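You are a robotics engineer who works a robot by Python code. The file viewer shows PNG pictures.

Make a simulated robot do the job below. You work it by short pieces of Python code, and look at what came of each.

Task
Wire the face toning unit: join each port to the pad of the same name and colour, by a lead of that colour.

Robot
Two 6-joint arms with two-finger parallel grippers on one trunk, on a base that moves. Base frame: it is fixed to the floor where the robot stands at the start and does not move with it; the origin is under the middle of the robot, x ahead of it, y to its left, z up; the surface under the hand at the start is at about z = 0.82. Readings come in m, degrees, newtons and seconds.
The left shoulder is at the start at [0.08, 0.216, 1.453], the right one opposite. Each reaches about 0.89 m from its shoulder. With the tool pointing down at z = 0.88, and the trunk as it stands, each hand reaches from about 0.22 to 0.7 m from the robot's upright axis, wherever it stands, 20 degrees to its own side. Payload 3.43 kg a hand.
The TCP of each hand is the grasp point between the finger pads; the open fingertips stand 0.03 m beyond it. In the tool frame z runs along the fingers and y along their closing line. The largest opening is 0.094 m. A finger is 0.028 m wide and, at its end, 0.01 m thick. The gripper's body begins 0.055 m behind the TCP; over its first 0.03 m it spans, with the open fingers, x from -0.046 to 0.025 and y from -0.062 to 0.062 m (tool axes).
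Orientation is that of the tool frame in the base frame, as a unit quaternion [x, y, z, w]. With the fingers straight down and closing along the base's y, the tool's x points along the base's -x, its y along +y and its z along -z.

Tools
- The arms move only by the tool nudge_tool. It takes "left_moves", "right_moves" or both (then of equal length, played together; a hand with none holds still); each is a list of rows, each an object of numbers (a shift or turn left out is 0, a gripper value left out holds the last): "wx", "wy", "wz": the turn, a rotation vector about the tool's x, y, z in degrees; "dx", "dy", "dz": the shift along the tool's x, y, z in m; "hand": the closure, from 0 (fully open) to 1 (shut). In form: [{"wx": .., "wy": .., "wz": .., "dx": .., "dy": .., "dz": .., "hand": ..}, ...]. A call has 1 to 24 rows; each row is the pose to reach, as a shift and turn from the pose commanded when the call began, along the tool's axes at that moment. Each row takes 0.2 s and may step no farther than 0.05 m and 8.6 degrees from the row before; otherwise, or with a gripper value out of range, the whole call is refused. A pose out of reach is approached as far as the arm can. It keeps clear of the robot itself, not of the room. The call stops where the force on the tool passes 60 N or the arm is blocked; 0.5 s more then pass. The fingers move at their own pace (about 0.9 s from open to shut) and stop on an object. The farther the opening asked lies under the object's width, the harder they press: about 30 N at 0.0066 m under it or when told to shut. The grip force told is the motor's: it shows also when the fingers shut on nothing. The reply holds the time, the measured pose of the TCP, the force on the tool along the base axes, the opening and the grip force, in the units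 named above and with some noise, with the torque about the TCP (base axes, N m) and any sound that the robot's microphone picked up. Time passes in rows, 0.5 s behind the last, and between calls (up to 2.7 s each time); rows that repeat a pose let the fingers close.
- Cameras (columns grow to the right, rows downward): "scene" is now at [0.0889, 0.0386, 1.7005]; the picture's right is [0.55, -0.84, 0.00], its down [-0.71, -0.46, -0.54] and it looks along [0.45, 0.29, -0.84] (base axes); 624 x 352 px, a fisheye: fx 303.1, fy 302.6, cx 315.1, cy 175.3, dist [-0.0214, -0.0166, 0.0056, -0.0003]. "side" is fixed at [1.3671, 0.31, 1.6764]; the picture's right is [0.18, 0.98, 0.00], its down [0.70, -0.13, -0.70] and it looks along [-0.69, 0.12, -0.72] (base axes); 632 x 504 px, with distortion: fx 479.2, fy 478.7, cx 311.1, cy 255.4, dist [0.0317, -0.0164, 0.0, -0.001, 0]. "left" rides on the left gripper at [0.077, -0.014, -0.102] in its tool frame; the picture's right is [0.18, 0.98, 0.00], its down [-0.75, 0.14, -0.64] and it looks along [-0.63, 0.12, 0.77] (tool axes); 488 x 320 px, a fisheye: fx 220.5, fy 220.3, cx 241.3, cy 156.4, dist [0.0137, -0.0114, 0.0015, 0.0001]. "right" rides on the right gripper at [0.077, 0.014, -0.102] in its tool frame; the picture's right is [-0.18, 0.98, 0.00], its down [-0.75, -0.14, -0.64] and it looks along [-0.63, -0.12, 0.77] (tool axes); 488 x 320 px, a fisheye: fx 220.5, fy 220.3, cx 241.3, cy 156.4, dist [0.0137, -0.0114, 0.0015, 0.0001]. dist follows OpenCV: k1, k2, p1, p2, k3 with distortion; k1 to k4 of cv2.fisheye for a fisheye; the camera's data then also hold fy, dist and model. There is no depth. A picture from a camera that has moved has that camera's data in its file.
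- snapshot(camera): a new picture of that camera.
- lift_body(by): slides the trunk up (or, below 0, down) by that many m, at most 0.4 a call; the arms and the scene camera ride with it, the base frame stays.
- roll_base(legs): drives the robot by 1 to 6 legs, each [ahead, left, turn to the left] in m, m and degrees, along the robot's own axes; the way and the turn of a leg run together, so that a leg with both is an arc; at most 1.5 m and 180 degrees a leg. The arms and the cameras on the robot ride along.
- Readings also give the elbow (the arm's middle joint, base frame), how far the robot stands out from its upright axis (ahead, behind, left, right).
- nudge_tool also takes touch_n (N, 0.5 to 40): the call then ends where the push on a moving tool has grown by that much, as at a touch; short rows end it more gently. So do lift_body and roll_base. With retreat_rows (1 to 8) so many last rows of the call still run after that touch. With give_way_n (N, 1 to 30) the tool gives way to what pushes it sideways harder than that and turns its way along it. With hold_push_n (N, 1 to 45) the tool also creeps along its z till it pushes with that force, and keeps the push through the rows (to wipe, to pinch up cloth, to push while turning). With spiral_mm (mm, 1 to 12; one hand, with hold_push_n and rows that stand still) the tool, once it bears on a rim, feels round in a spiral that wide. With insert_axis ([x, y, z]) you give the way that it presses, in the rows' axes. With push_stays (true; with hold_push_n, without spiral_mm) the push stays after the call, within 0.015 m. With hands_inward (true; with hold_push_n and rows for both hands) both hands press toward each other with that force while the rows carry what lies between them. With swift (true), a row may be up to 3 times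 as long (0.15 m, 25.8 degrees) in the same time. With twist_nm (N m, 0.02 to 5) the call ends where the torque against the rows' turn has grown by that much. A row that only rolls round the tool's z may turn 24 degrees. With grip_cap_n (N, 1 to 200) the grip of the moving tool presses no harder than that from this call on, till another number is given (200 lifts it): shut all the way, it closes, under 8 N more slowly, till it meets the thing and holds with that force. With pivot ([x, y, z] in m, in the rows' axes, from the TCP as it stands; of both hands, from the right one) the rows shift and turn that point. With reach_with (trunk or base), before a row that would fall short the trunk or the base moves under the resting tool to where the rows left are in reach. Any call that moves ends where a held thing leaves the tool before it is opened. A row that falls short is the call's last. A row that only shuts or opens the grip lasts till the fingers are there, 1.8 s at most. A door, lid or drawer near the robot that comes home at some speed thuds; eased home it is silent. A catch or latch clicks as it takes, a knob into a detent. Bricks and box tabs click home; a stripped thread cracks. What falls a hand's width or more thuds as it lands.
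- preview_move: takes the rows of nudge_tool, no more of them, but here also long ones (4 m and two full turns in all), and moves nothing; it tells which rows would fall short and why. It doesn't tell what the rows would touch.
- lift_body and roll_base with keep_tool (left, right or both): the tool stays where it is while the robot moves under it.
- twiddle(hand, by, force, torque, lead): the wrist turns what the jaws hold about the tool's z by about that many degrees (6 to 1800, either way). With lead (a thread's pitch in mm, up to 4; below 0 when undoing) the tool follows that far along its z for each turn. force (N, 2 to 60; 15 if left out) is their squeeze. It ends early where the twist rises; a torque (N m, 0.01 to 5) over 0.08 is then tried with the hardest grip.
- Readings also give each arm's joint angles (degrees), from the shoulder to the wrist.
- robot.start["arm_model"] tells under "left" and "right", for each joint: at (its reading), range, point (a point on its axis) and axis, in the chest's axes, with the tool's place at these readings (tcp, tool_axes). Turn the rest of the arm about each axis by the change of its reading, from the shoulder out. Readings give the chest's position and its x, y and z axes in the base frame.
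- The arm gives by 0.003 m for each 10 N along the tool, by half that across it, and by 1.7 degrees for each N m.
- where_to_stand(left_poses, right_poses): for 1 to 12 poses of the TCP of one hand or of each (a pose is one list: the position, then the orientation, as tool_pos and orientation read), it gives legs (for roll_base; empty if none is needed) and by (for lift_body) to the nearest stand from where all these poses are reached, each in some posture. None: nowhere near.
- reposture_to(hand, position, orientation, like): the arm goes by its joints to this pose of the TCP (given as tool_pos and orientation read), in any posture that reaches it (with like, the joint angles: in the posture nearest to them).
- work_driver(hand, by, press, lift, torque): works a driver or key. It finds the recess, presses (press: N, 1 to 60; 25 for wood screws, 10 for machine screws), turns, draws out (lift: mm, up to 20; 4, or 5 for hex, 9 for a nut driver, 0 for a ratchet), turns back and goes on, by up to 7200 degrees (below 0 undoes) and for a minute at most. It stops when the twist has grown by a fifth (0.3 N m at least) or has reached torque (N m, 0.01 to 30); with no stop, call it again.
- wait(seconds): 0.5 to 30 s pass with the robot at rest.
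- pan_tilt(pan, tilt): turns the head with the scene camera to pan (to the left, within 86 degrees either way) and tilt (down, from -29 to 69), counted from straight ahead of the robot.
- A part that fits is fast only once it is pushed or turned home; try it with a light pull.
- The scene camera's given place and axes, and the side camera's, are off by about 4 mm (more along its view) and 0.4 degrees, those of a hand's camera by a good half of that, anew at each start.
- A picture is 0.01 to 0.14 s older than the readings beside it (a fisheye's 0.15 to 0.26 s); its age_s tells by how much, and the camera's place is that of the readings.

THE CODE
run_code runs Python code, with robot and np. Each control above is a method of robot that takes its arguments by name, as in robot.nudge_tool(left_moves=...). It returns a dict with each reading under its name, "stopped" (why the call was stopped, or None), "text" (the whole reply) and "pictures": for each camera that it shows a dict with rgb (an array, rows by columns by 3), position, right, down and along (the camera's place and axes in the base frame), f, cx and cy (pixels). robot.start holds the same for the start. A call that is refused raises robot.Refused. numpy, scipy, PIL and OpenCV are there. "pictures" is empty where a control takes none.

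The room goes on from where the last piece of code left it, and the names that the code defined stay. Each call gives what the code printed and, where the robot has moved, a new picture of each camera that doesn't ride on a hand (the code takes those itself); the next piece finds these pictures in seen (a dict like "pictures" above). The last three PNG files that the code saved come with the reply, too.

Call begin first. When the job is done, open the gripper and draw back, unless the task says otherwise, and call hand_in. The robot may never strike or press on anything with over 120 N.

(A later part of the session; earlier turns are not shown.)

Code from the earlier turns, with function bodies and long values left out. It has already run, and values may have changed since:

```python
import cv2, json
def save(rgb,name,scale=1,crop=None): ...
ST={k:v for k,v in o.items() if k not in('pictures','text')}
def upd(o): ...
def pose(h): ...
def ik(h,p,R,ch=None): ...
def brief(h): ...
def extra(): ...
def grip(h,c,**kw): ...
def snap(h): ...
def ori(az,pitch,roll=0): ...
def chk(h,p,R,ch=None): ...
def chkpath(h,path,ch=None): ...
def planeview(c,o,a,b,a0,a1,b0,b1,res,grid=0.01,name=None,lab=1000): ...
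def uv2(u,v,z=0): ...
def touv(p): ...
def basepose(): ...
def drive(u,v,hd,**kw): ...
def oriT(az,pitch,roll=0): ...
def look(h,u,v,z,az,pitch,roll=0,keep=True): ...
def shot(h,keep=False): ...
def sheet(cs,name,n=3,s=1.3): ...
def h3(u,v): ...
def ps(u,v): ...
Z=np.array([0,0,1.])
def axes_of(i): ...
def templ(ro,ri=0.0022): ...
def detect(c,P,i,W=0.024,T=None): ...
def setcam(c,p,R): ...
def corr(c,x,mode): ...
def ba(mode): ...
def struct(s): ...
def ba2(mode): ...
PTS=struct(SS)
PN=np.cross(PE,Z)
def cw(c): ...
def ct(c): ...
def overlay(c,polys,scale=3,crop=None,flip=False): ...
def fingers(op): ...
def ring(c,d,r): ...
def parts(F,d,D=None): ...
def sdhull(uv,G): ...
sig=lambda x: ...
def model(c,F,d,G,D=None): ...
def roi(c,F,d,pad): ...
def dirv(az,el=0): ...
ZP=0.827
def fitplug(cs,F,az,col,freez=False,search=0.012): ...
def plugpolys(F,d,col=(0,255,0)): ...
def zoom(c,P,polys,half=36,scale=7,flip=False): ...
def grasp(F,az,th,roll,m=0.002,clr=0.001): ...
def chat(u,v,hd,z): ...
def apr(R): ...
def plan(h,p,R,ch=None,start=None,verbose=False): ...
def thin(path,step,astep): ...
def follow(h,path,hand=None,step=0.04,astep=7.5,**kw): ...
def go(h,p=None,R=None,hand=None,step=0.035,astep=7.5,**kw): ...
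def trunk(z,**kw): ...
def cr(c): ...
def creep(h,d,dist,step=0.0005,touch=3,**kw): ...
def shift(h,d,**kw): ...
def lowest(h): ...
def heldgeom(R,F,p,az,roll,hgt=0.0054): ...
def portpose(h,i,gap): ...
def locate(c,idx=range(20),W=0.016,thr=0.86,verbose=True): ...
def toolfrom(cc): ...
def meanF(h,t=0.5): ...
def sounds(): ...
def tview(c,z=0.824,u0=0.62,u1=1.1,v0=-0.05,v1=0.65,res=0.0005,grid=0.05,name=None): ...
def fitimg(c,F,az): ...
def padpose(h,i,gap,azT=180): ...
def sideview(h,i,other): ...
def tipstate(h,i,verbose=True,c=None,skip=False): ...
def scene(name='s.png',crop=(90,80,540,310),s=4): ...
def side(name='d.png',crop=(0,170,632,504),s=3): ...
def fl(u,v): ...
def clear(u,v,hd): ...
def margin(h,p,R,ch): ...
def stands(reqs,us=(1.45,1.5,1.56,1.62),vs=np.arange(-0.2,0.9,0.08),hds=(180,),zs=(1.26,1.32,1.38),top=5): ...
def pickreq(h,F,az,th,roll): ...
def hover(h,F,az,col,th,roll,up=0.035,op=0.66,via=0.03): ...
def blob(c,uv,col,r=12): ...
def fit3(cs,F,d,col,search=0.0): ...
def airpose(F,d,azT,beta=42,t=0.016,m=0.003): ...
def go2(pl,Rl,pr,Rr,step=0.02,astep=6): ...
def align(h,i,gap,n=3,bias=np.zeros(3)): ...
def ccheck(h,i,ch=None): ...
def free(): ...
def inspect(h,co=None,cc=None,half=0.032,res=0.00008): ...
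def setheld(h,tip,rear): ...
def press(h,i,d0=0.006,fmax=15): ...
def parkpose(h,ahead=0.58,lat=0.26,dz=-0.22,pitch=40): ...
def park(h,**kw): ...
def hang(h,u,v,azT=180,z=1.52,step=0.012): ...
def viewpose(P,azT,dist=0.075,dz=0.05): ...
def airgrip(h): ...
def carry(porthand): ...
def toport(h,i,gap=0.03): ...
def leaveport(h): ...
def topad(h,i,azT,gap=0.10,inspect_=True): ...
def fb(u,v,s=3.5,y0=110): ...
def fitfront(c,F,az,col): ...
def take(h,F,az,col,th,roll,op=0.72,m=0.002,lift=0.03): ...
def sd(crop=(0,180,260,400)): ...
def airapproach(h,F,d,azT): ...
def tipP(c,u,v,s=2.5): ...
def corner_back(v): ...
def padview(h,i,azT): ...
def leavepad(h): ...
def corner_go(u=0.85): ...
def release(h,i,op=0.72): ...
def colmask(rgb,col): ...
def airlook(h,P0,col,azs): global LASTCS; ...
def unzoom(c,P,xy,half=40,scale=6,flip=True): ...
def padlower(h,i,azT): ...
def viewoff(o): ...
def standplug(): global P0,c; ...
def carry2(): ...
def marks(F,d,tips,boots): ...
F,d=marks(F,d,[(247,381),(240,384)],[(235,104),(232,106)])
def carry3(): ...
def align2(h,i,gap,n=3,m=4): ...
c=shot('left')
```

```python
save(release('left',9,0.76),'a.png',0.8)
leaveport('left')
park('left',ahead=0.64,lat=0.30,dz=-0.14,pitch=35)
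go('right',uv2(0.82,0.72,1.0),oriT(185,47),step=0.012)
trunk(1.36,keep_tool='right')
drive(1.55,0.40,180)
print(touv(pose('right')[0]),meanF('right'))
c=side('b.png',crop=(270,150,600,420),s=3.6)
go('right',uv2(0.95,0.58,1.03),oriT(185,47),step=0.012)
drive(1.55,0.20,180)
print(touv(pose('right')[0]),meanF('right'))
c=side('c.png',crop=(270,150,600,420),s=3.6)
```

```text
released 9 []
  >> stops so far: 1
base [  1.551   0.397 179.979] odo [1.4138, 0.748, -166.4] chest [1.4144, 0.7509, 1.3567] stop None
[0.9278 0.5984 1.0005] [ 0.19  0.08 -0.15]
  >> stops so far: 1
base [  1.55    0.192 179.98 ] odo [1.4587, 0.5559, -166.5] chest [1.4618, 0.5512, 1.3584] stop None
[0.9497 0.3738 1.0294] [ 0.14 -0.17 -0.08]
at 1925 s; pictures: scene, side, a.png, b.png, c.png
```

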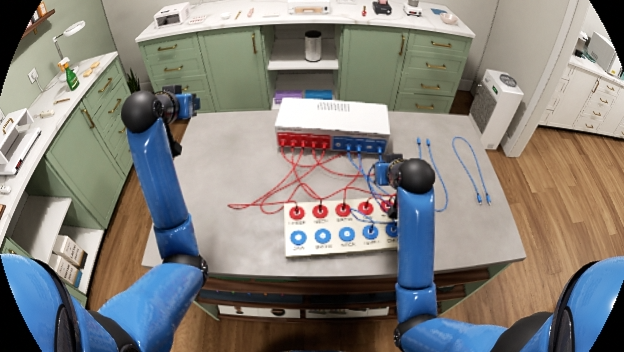

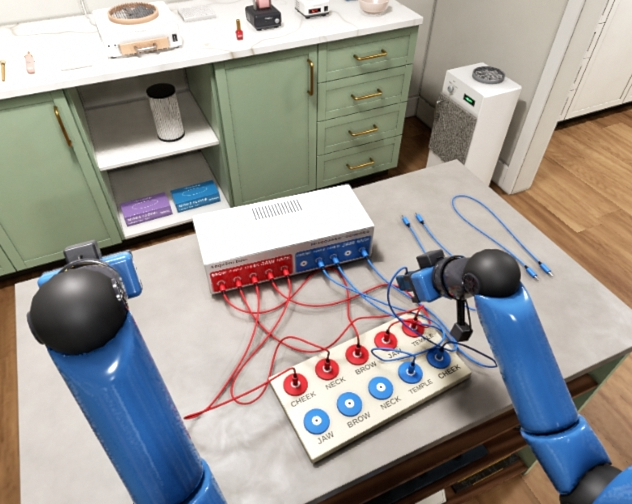

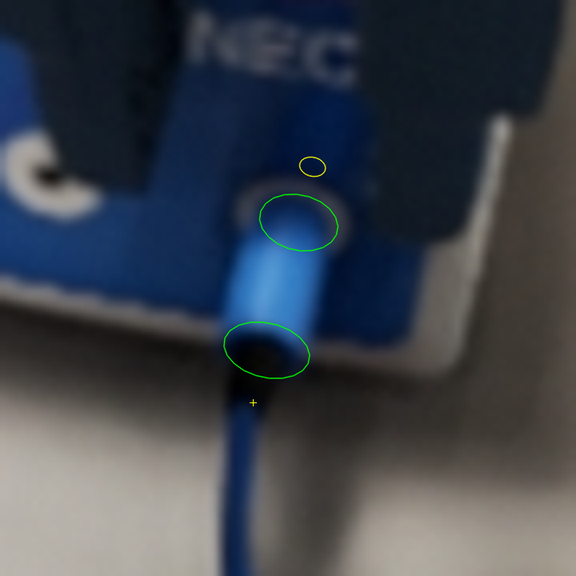

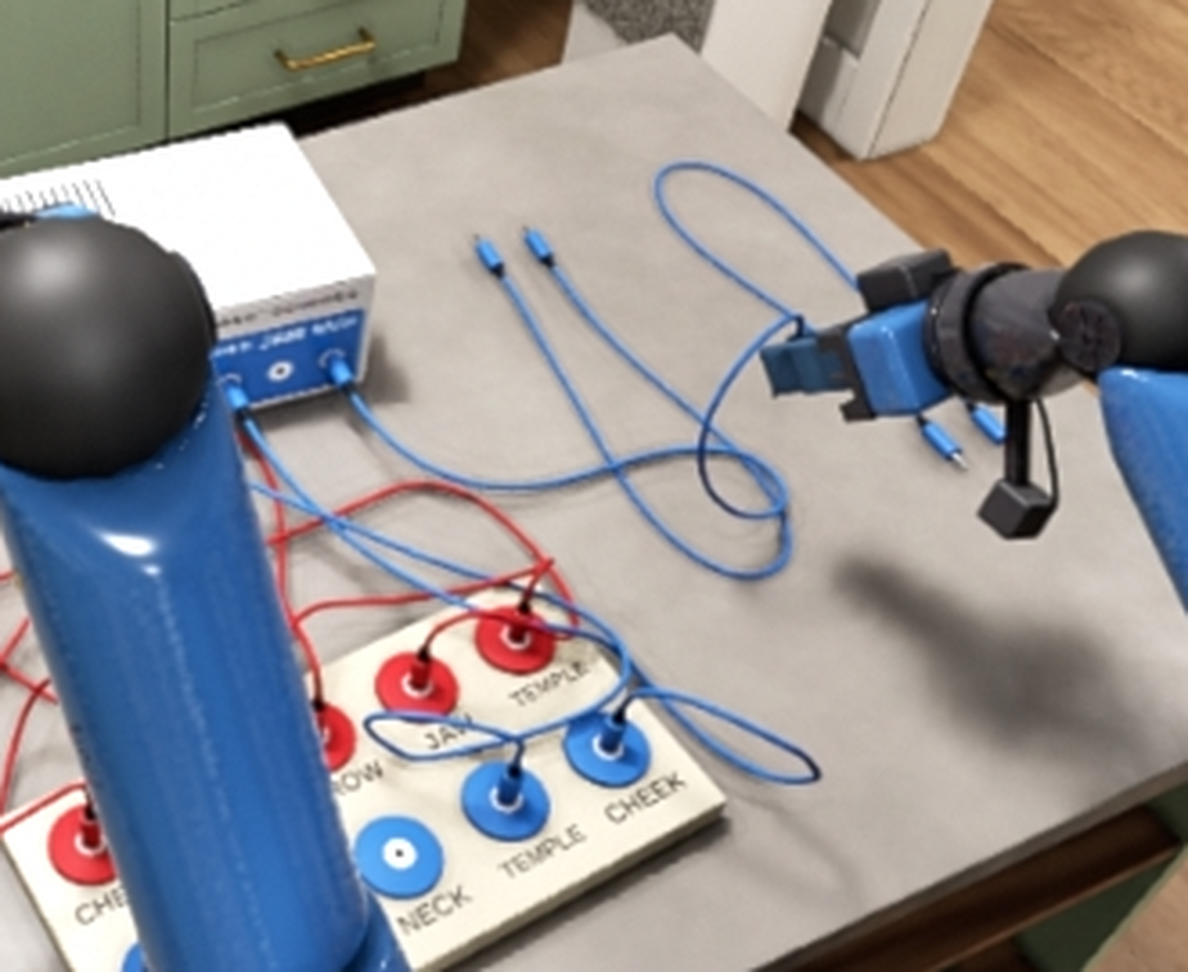

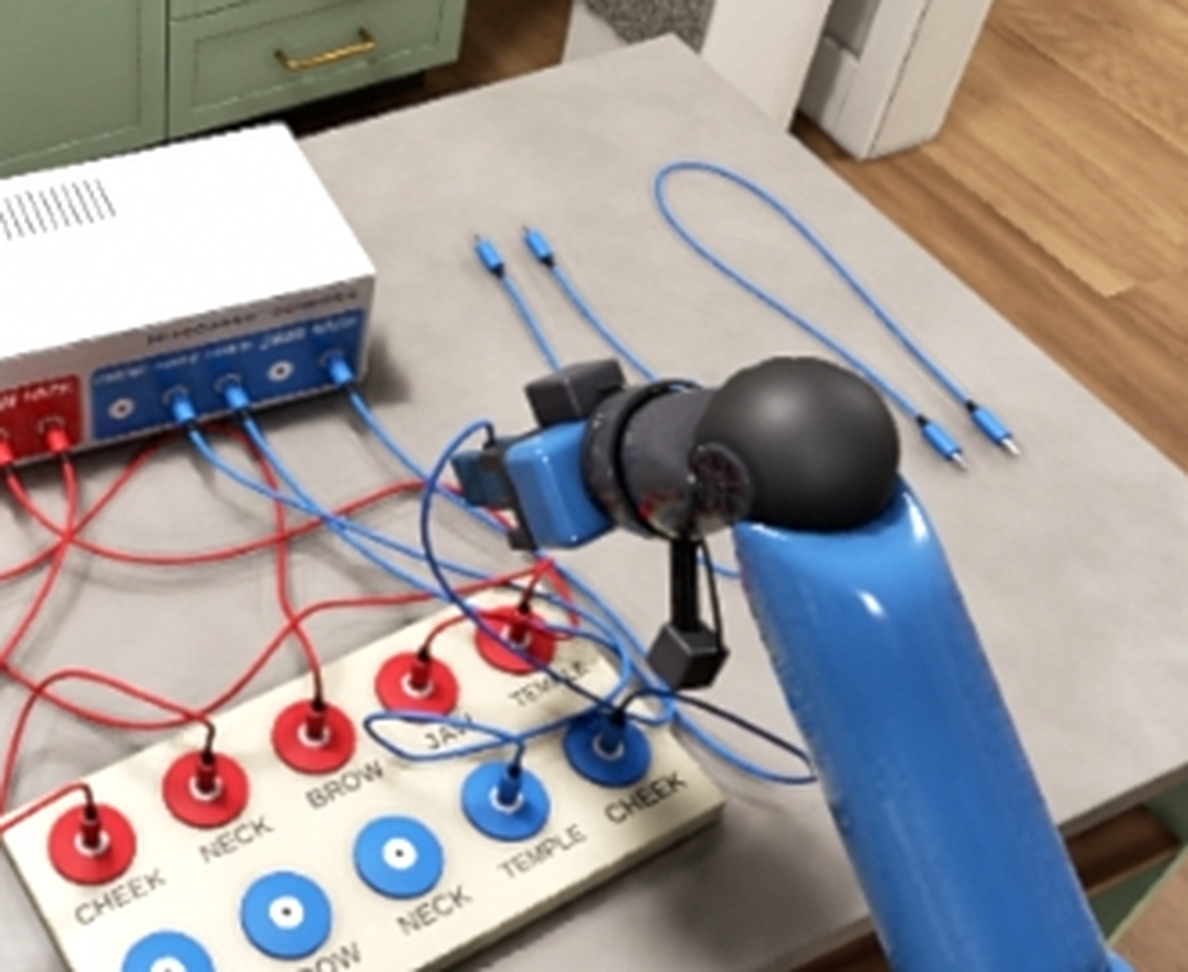

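```python
p,R=padpose('right',17,0.135,170)
go('right',p,R,step=0.008)
c=side('c.png',crop=(270,180,570,420),s=4)
padview('right',17,170)
```

```text
(np.float64(18.4), array([-13.,  22.,   0., 101.,  37., -97., -47.]))
no sockets seen
no sockets seen
gap 133.9 lateral [-1.3  1.7  0. ] tilt 0.2
right view dist 0.197 off-normal 22
at 1934 s; pictures: scene, side, c.png, a.png, b.png
```

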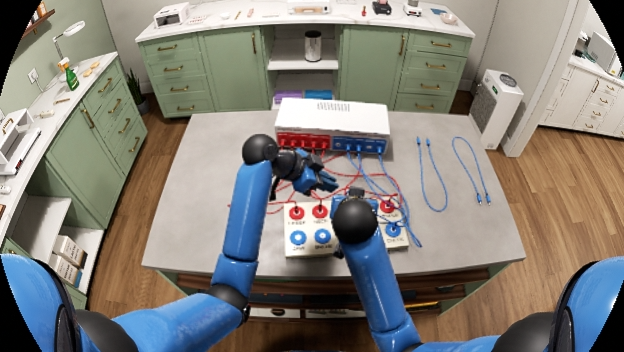

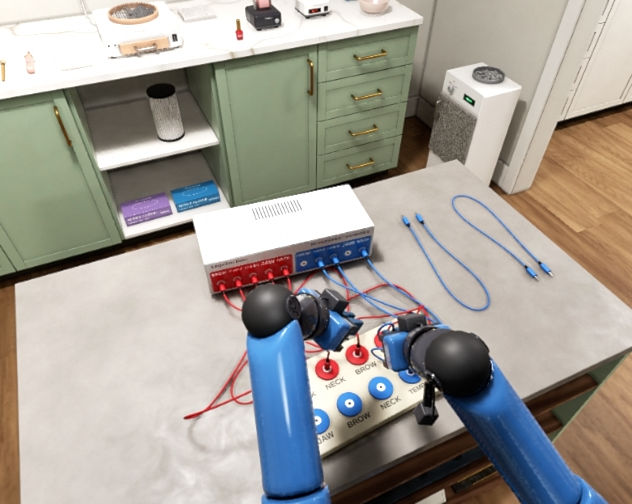

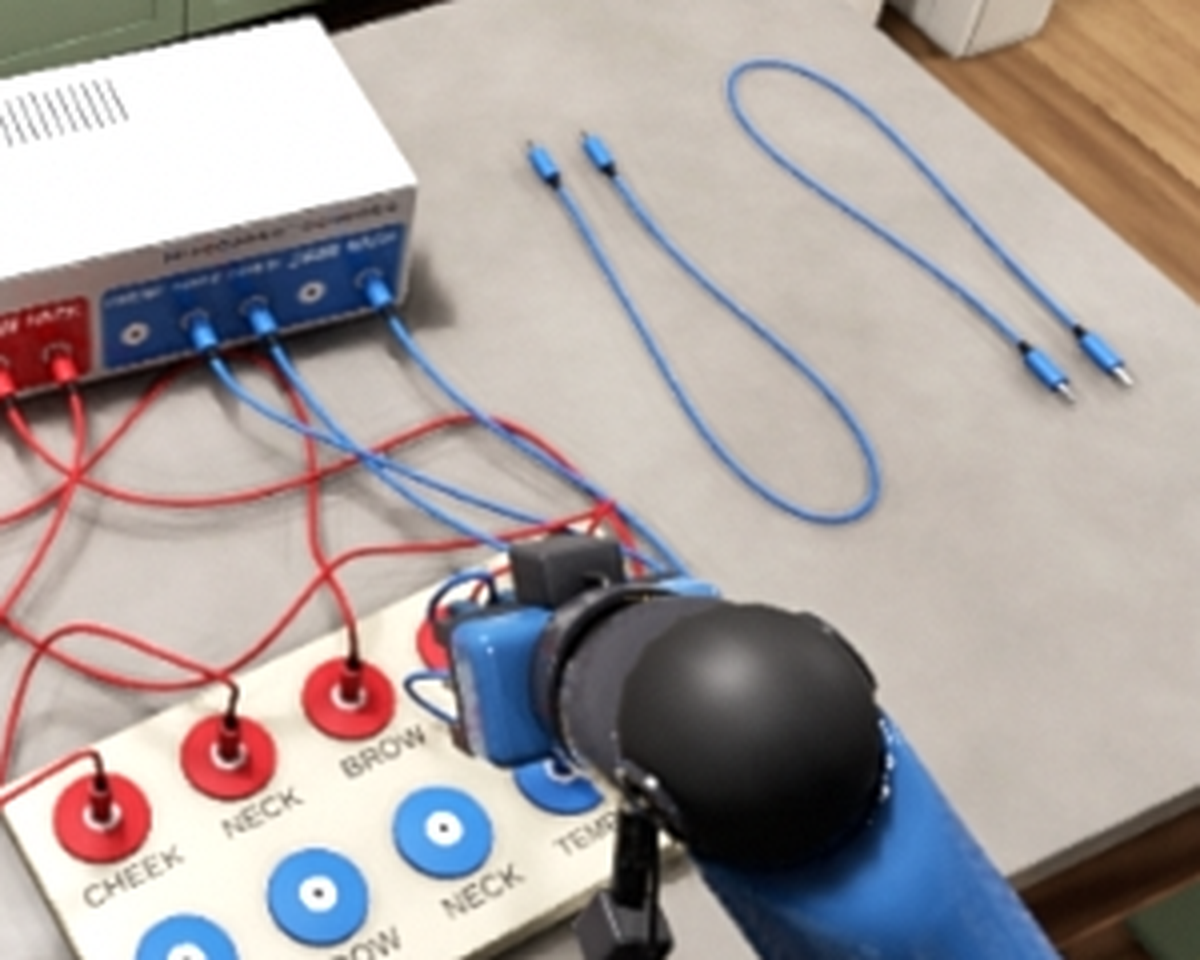

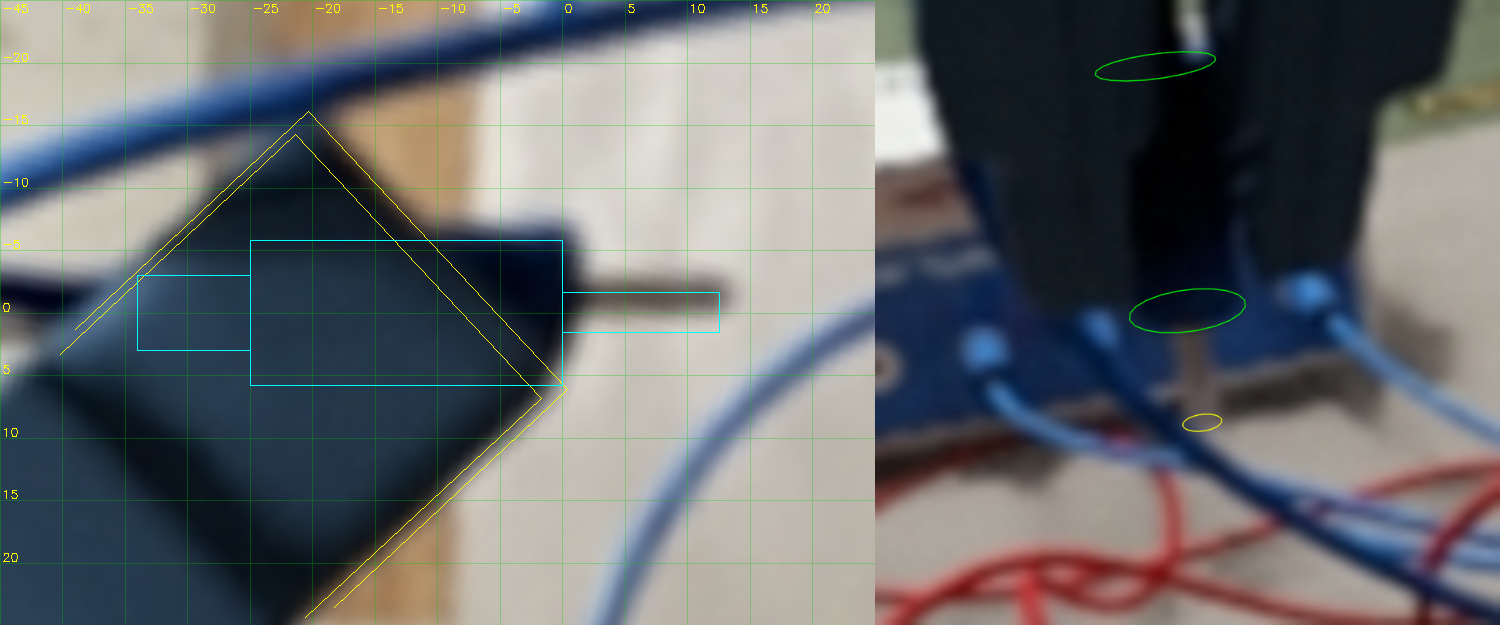

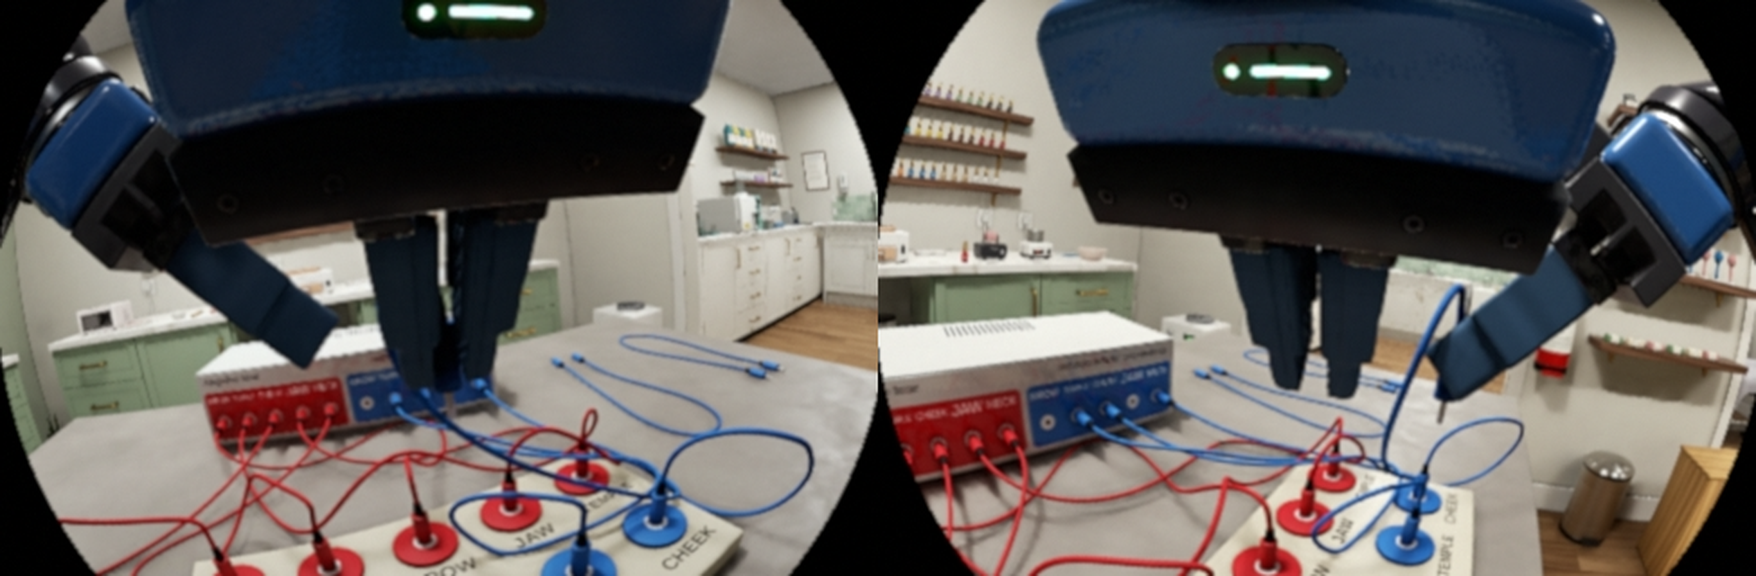

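```python
setheld('right',(13.2,-1.2),(-42,-0.6))
viewoff('left')
p,R=padpose('right',17,0.08,160); go('right',p,R,step=0.008)
p,R=padpose('right',17,0.018,160); go('right',p,R,step=0.008)
c=side('b.png',crop=(270,180,570,420),s=4)
save(shot('right')['rgb'][::-1,::-1],'c.png',2.5); print(meanF('right'))
```

```text
(array([0.0104, 0.    , 0.0391]), array([0.674 , 0.    , 0.7387])) turn -0.6
[ 0.12  0.02 -0.35]
at 1942 s; pictures: scene, side, b.png, c.png
```

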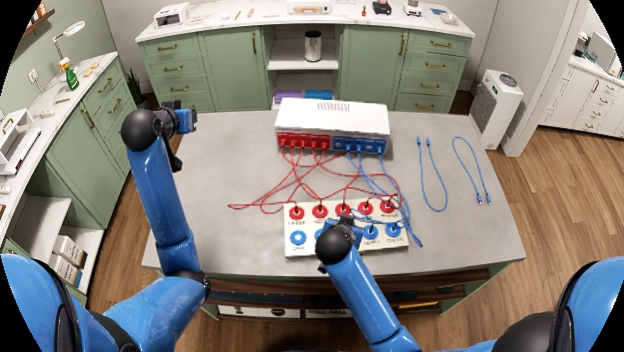

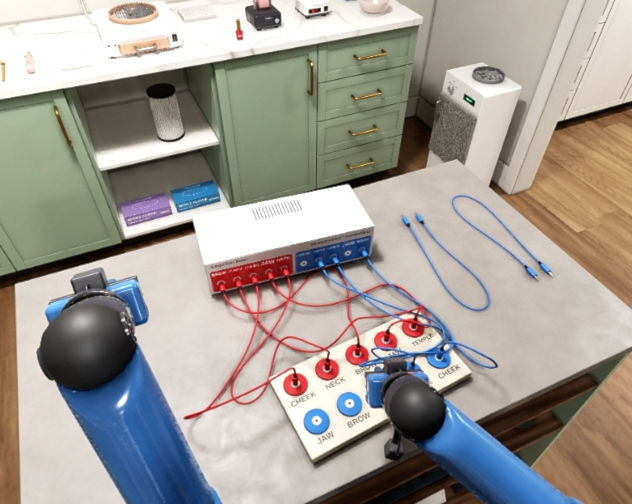

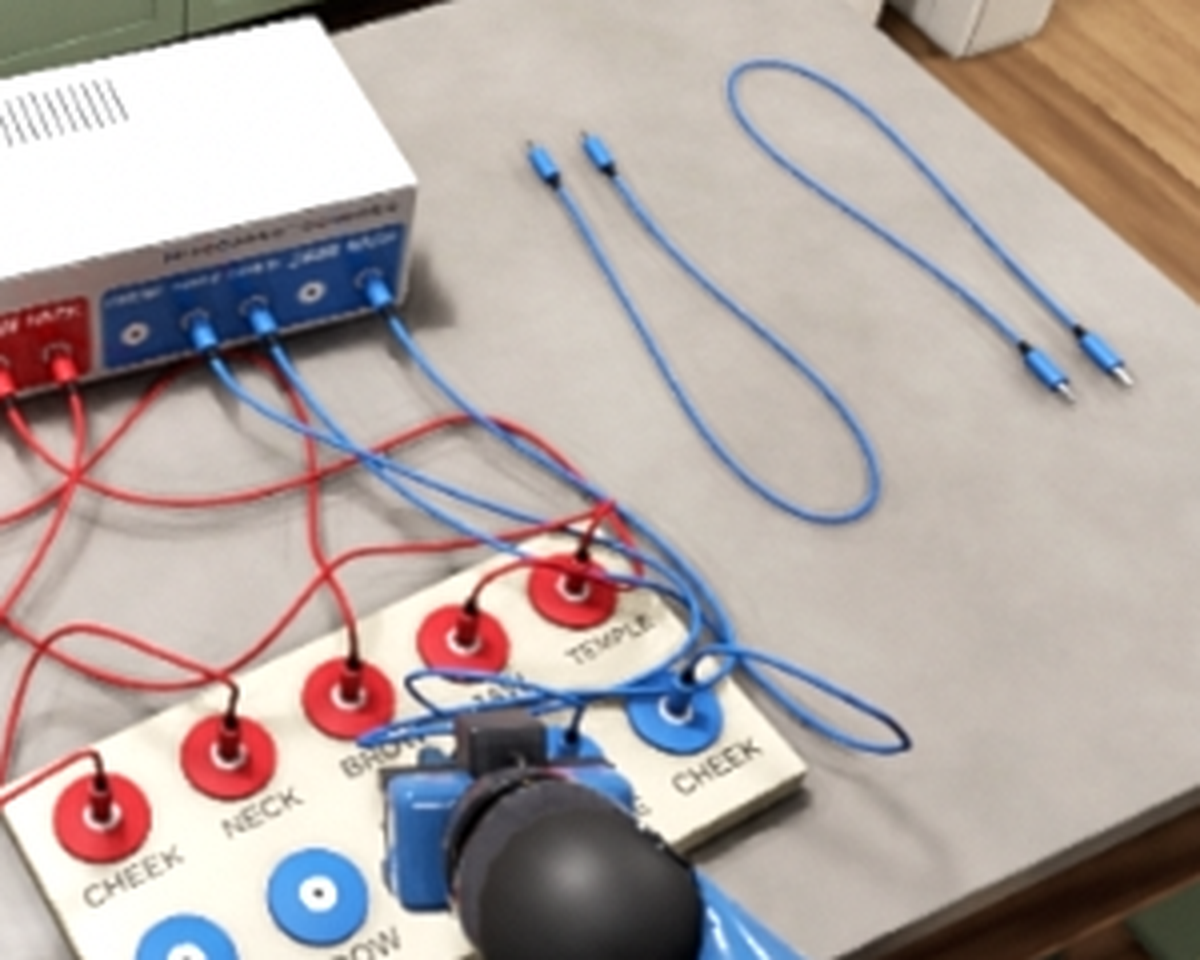

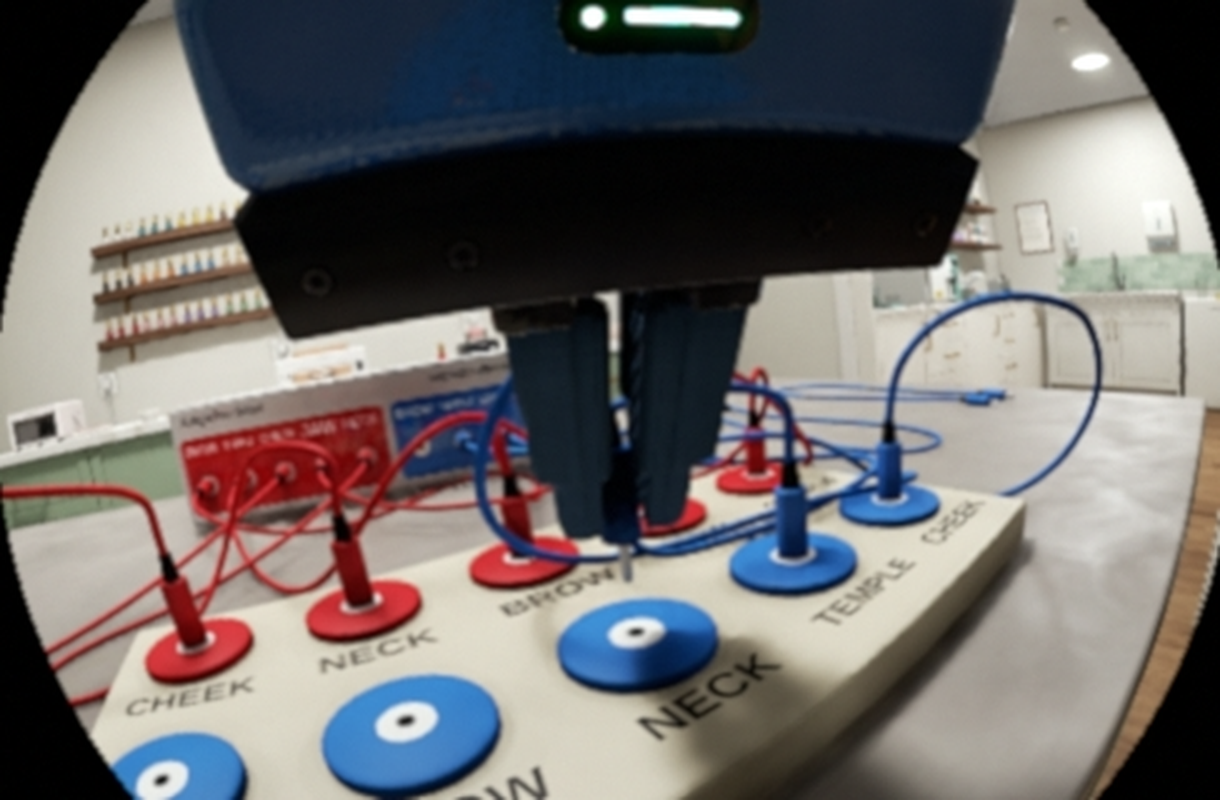

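```python
align('right',17,0.005,4)
im,cc,_=sideview('right',17,None); save(im,'a.png',0.8)
ok=press('right',17)
im,cc,_=sideview('right',17,None); save(im,'b.png',0.8); save(cc['rgb'][::-1,::-1],'c.png',2.5)
```

```text
sockets [16, 17] shift mm [-0.2  1.2  0. ] rms px 0.08
gap 17.2 lateral [-1.1 -0.2  0. ] tilt 0.2
sockets [15, 16, 17] shift mm [-0.5  0.4 -0.4] rms px 0.11
gap 5.5 lateral [ 0.1 -0.2  0. ] tilt 0.2
sockets [15, 16, 17] shift mm [-0.4  0.7  0.2] rms px 0.11
gap 4.7 lateral [-0.   0.1  0. ] tilt 0.2
sockets [15, 16, 17] shift mm [-0.4  0.7  0.2] rms px 0.11
gap 4.7 lateral [-0.   0.1  0. ] tilt 0.2
  enter gap -4.1 Fn 2.6 side [-1.4  0.   0. ]  []
  push gap -8.9 Fn 9.4 side [-0.6  1.3  0. ]  []
  push gap -13.5 Fn 1.4 side [-0.4  0.3  0. ] touch ['heard: snap']
  ease gap -13.5 Fn 1.5 side [-0.  -0.3  0. ]  []
  ease gap -13.5 Fn -2.1 side [ 1.1 -0.7  0. ]  []
HOLDS
sockets [15, 16] shift mm [-1.   0.3  0.1] rms px 0.08
gap -13.5 lateral [-0.1  0.   0. ] tilt 0.4
at 1964 s; pictures: scene, side, a.png, b.png, c.png
```

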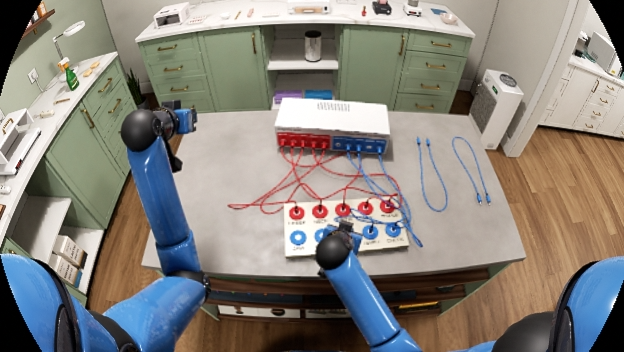

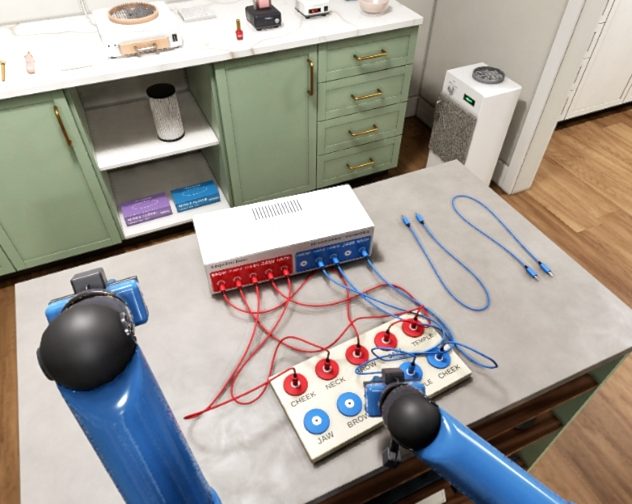

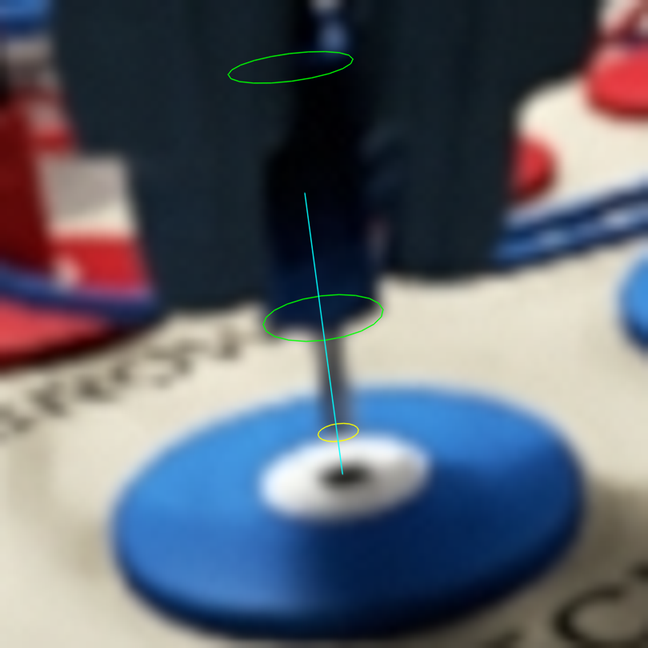

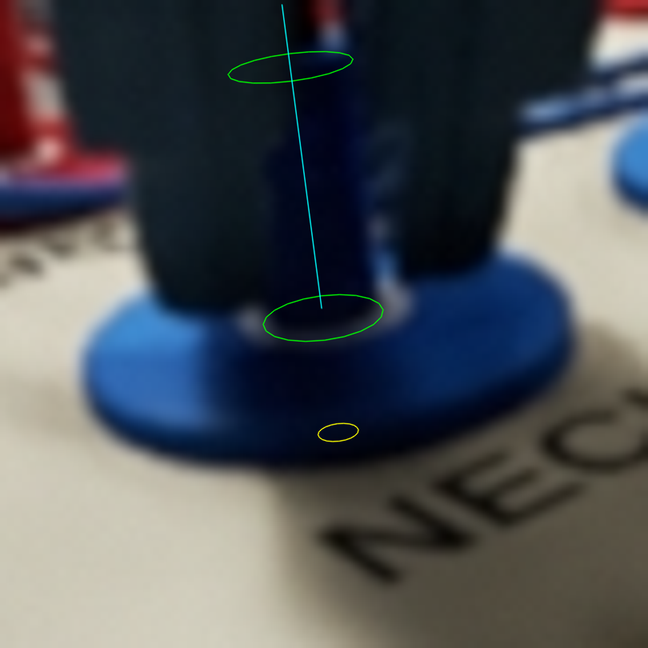

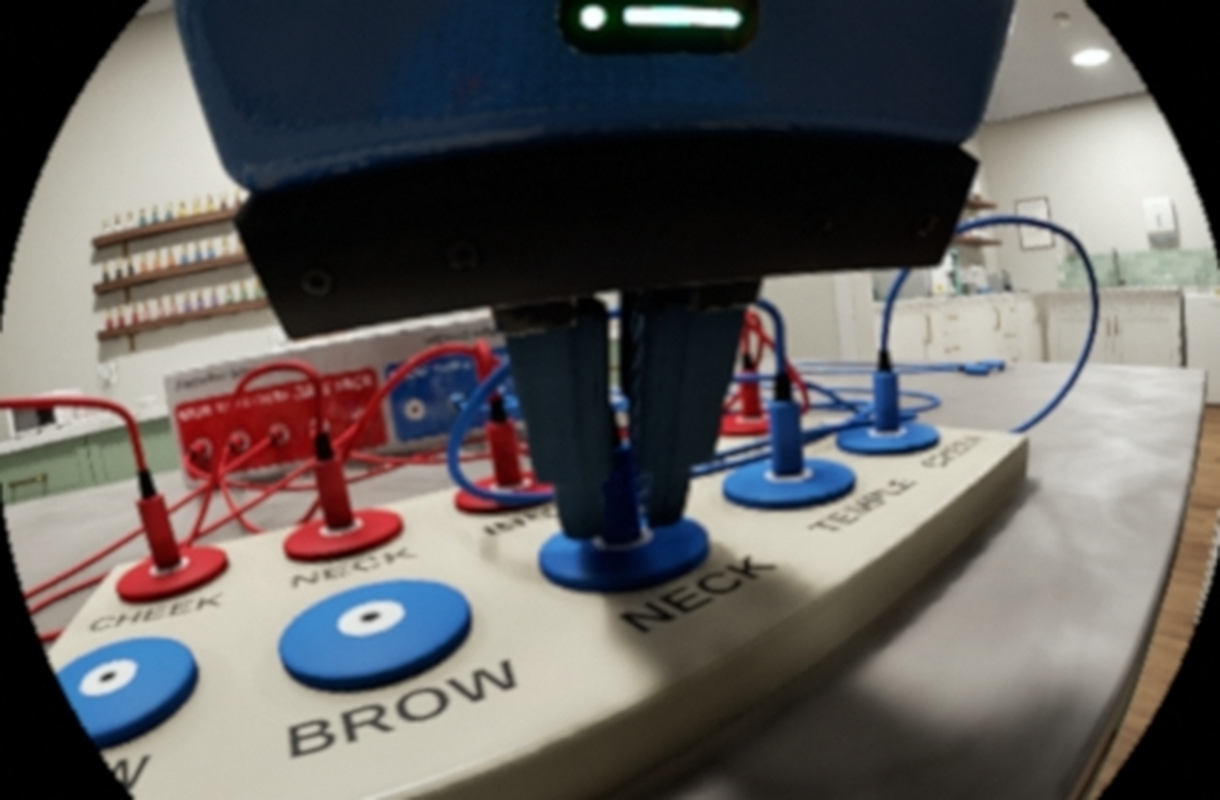

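```python
save(release('right',17),'a.png',0.8)
shift('right',uv2(0.025,-0.005,0.01),step=0.012)
shift('right',uv2(0.0,0.0,0.06),step=0.015)
go('right',pose('right')[0]+Z*0.09,oriT(170,35))
trunk(1.42)
park('right',ahead=0.6,lat=0.33,dz=-0.17,pitch=33); park('left',ahead=0.6,lat=0.30,dz=-0.17,pitch=33)
c=scene()
F=uv2(0.6132,0.6388,ZP); az=168+13.6
for th in (70,62):
  for v in (0.74,0.80,0.86):
    for z in (1.16,1.2,1.24):
        print(th,v,z,[chk(*r,chat(1.44,v,180,z)) for r in pickreq('left',F,az,th,0)])
```

```text
released 17 []
70 0.74 1.16 [(np.float64(33.8), array([ -8.,  64.,   0.,  36.,   1., -79.,  -4.])), (np.float64(25.3), array([ -8.,  67.,   0.,  42.,   1., -90.,  -4.]))]
70 0.74 1.2 [(np.float64(25.9), array([ -8.,  64.,   0.,  28.,   1., -72.,  -4.])), (np.float64(29.9), array([ -8.,  65.,   0.,  40.,   1., -85.,  -4.]))]
70 0.74 1.24 [None, (np.float64(33.8), array([ -8.,  64.,   0.,  36.,   1., -79.,  -4.]))]
70 0.8 1.16 [(np.float64(33.1), array([ -3.,  61.,   0.,  40.,   3., -82.,  -9.])), (np.float64(23.2), array([ -3.,  66.,   0.,  46.,   3., -92.,  -8.]))]
70 0.8 1.2 [(np.float64(31.9), array([ -3.,  61.,   0.,  34.,   3., -75.,  -9.])), (np.float64(27.7), array([ -3.,  63.,   0.,  44.,   3., -87.,  -9.]))]
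70 0.8 1.24 [(np.float64(18.5), array([ -3.,  64.,   0.,  20.,   3., -65., -10.])), (np.float64(33.1), array([ -3.,  61.,   0.,  40.,   3., -82.,  -9.]))]
70 0.86 1.16 [(np.float64(32.6), array([  2.,  61.,   0.,  40.,   5., -82., -14.])), (np.float64(22.7), array([  2.,  66.,   0.,  46.,   5., -92., -13.]))]
70 0.86 1.2 [(np.float64(32.2), array([  2.,  61.,   0.,  34.,   5., -76., -15.])), (np.float64(27.2), array([  2.,  63.,   0.,  44.,   5., -88., -14.]))]
70 0.86 1.24 [(np.float64(19.3), array([  2.,  64.,   0.,  21.,   5., -66., -16.])), (np.float64(32.6), array([  2.,  61.,   0.,  40.,   5., -82., -14.]))]
62 0.74 1.16 [(np.float64(36.2), array([ -8.,  55.,   0.,  52.,   2., -79.,  -4.])), (np.float64(26.4), array([ -8.,  59.,   0.,  57.,   2., -89.,  -4.]))]
62 0.74 1.2 [(np.float64(42.1), array([ -8.,  53.,   0.,  48.,   2., -73.,  -4.])), (np.float64(31.0), array([ -8.,  57.,   0.,  55.,   2., -84.,  -4.]))]
62 0.74 1.24 [(np.float64(38.6), array([ -8.,  53.,   0.,  41.,   2., -66.,  -4.])), (np.float64(36.2), array([ -8.,  55.,   0.,  52.,   2., -79.,  -4.]))]
62 0.8 1.16 [(np.float64(34.6), array([ -3.,  53.,   0.,  55.,   4., -80.,  -9.])), (np.float64(24.9), array([ -3.,  58.,   0.,  60.,   4., -90.,  -8.]))]
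62 0.8 1.2 [(np.float64(40.4), array([ -3.,  52.,   0.,  50.,   5., -75., -10.])), (np.float64(29.5), array([ -3.,  55.,   0.,  58.,   4., -86.,  -9.]))]
62 0.8 1.24 [(np.float64(42.1), array([ -3.,  51.,   0.,  44.,   5., -68., -10.])), (np.float64(34.6), array([ -3.,  53.,   0.,  55.,   4., -80.,  -9.]))]
62 0.86 1.16 [(np.float64(34.1), array([  3.,  53.,   0.,  55.,   7., -81., -14.])), (np.float64(24.5), array([  3.,  58.,   0.,  59.,   7., -91., -13.]))]
62 0.86 1.2 [(np.float64(39.9), array([  3.,  52.,   0.,  50.,   7., -75., -15.])), (np.float64(29.0), array([  3.,  55.,   0.,  58.,   7., -86., -14.]))]
62 0.86 1.24 [(np.float64(42.0), array([  3.,  51.,   0.,  44.,   7., -68., -16.])), (np.float64(34.1), array([  3.,  53.,   0.,  55.,   7., -81., -14.]))]
at 1975 s; pictures: scene, side, a.png, s.png
```

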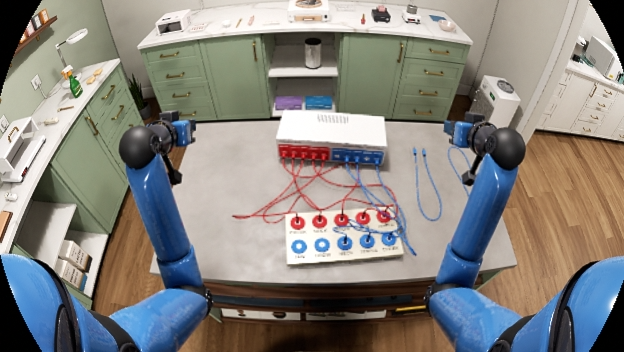

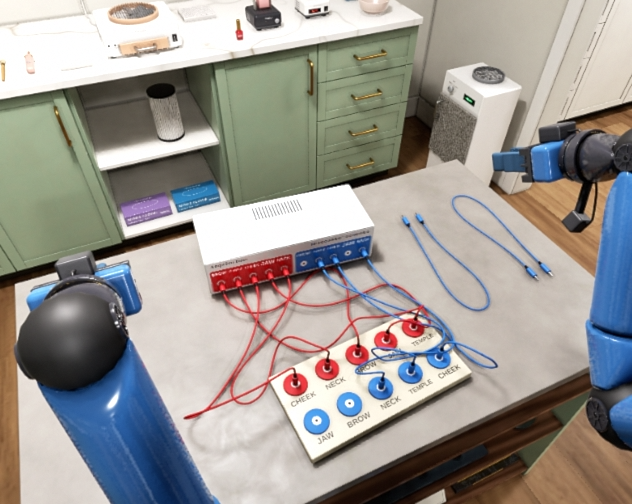

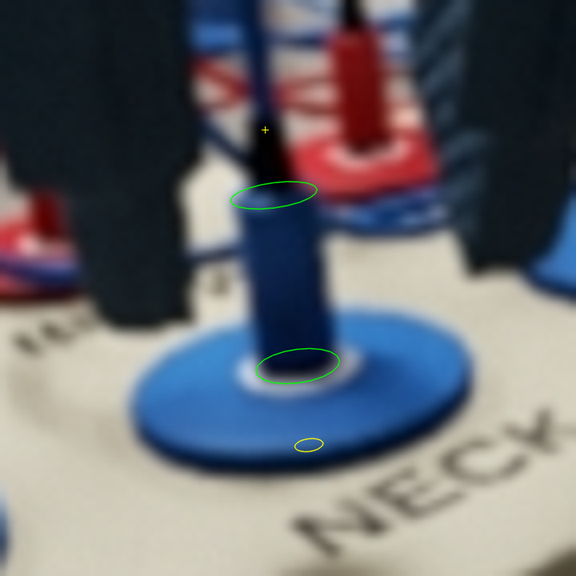

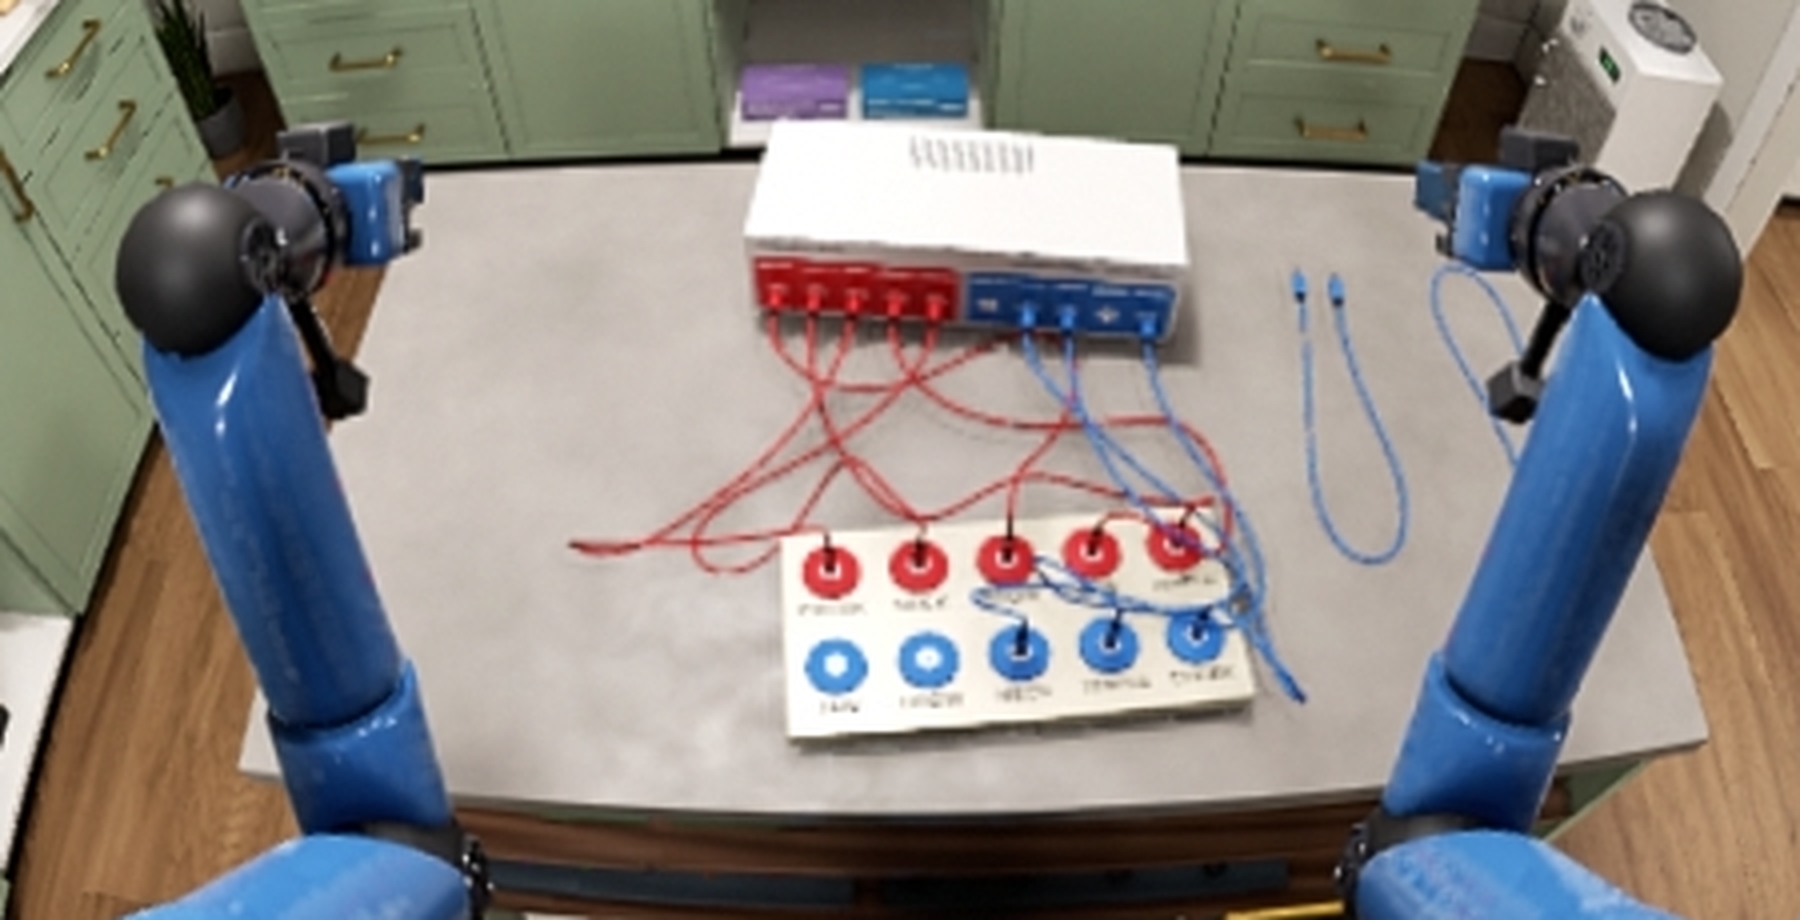

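```python
drive(1.55,0.86,180); drive(1.44,0.86,180)
F=uv2(0.6132,0.6388,ZP); az=168+13.6
trunk(1.30)
p,R,_,_=grasp(F,az,64,0)
go('left',p+Z*0.16+uv2(0.03,0),ori(az,52),hand=0.66)
trunk(1.22)
print([ (k,ST[k]) for k in ST if 'elbow' in k])
F,az,c=hover('left',F,az,'b',64,0,via=0.02)
print([ (k,np.round(touv(np.array(ST[k])),3)) for k in ST if 'elbow' in k])
save(np.hstack([fitimg(c,F,az),cv2.resize(c['rgb'][::-1,::-1],(976,640))]),'a.png'); print(touv(F),chk('left',*grasp(F-Z*0.008,az,64,0)[:2]))
```

```text
>> stops so far: 1
base [   1.547    0.858 -179.737] odo [1.3046, 1.1979, -166.0] chest [1.3019, 1.1979, 1.416] stop None
  >> stops so far: 1
base [   1.44     0.861 -179.956] odo [1.1969, 1.1735, -166.5] chest [1.1968, 1.1752, 1.4162] stop None
[('left_elbow', [0.9139, 0.8667, 0.9752]), ('right_elbow', [0.8924, 1.3789, 0.9031])]
plug [0.4477 0.7691 0.827 ] az 186.5 err 0.16
[('left_elbow', array([1.045, 0.632, 1.039])), ('right_elbow', array([1.192, 1.133, 0.902]))]
[0.616  0.6422 0.827 ] (np.float64(41.8), array([  2.,  52.,   0.,  47.,   4., -73.,  -9.]))
at 1989 s; pictures: scene, side, a.png
```

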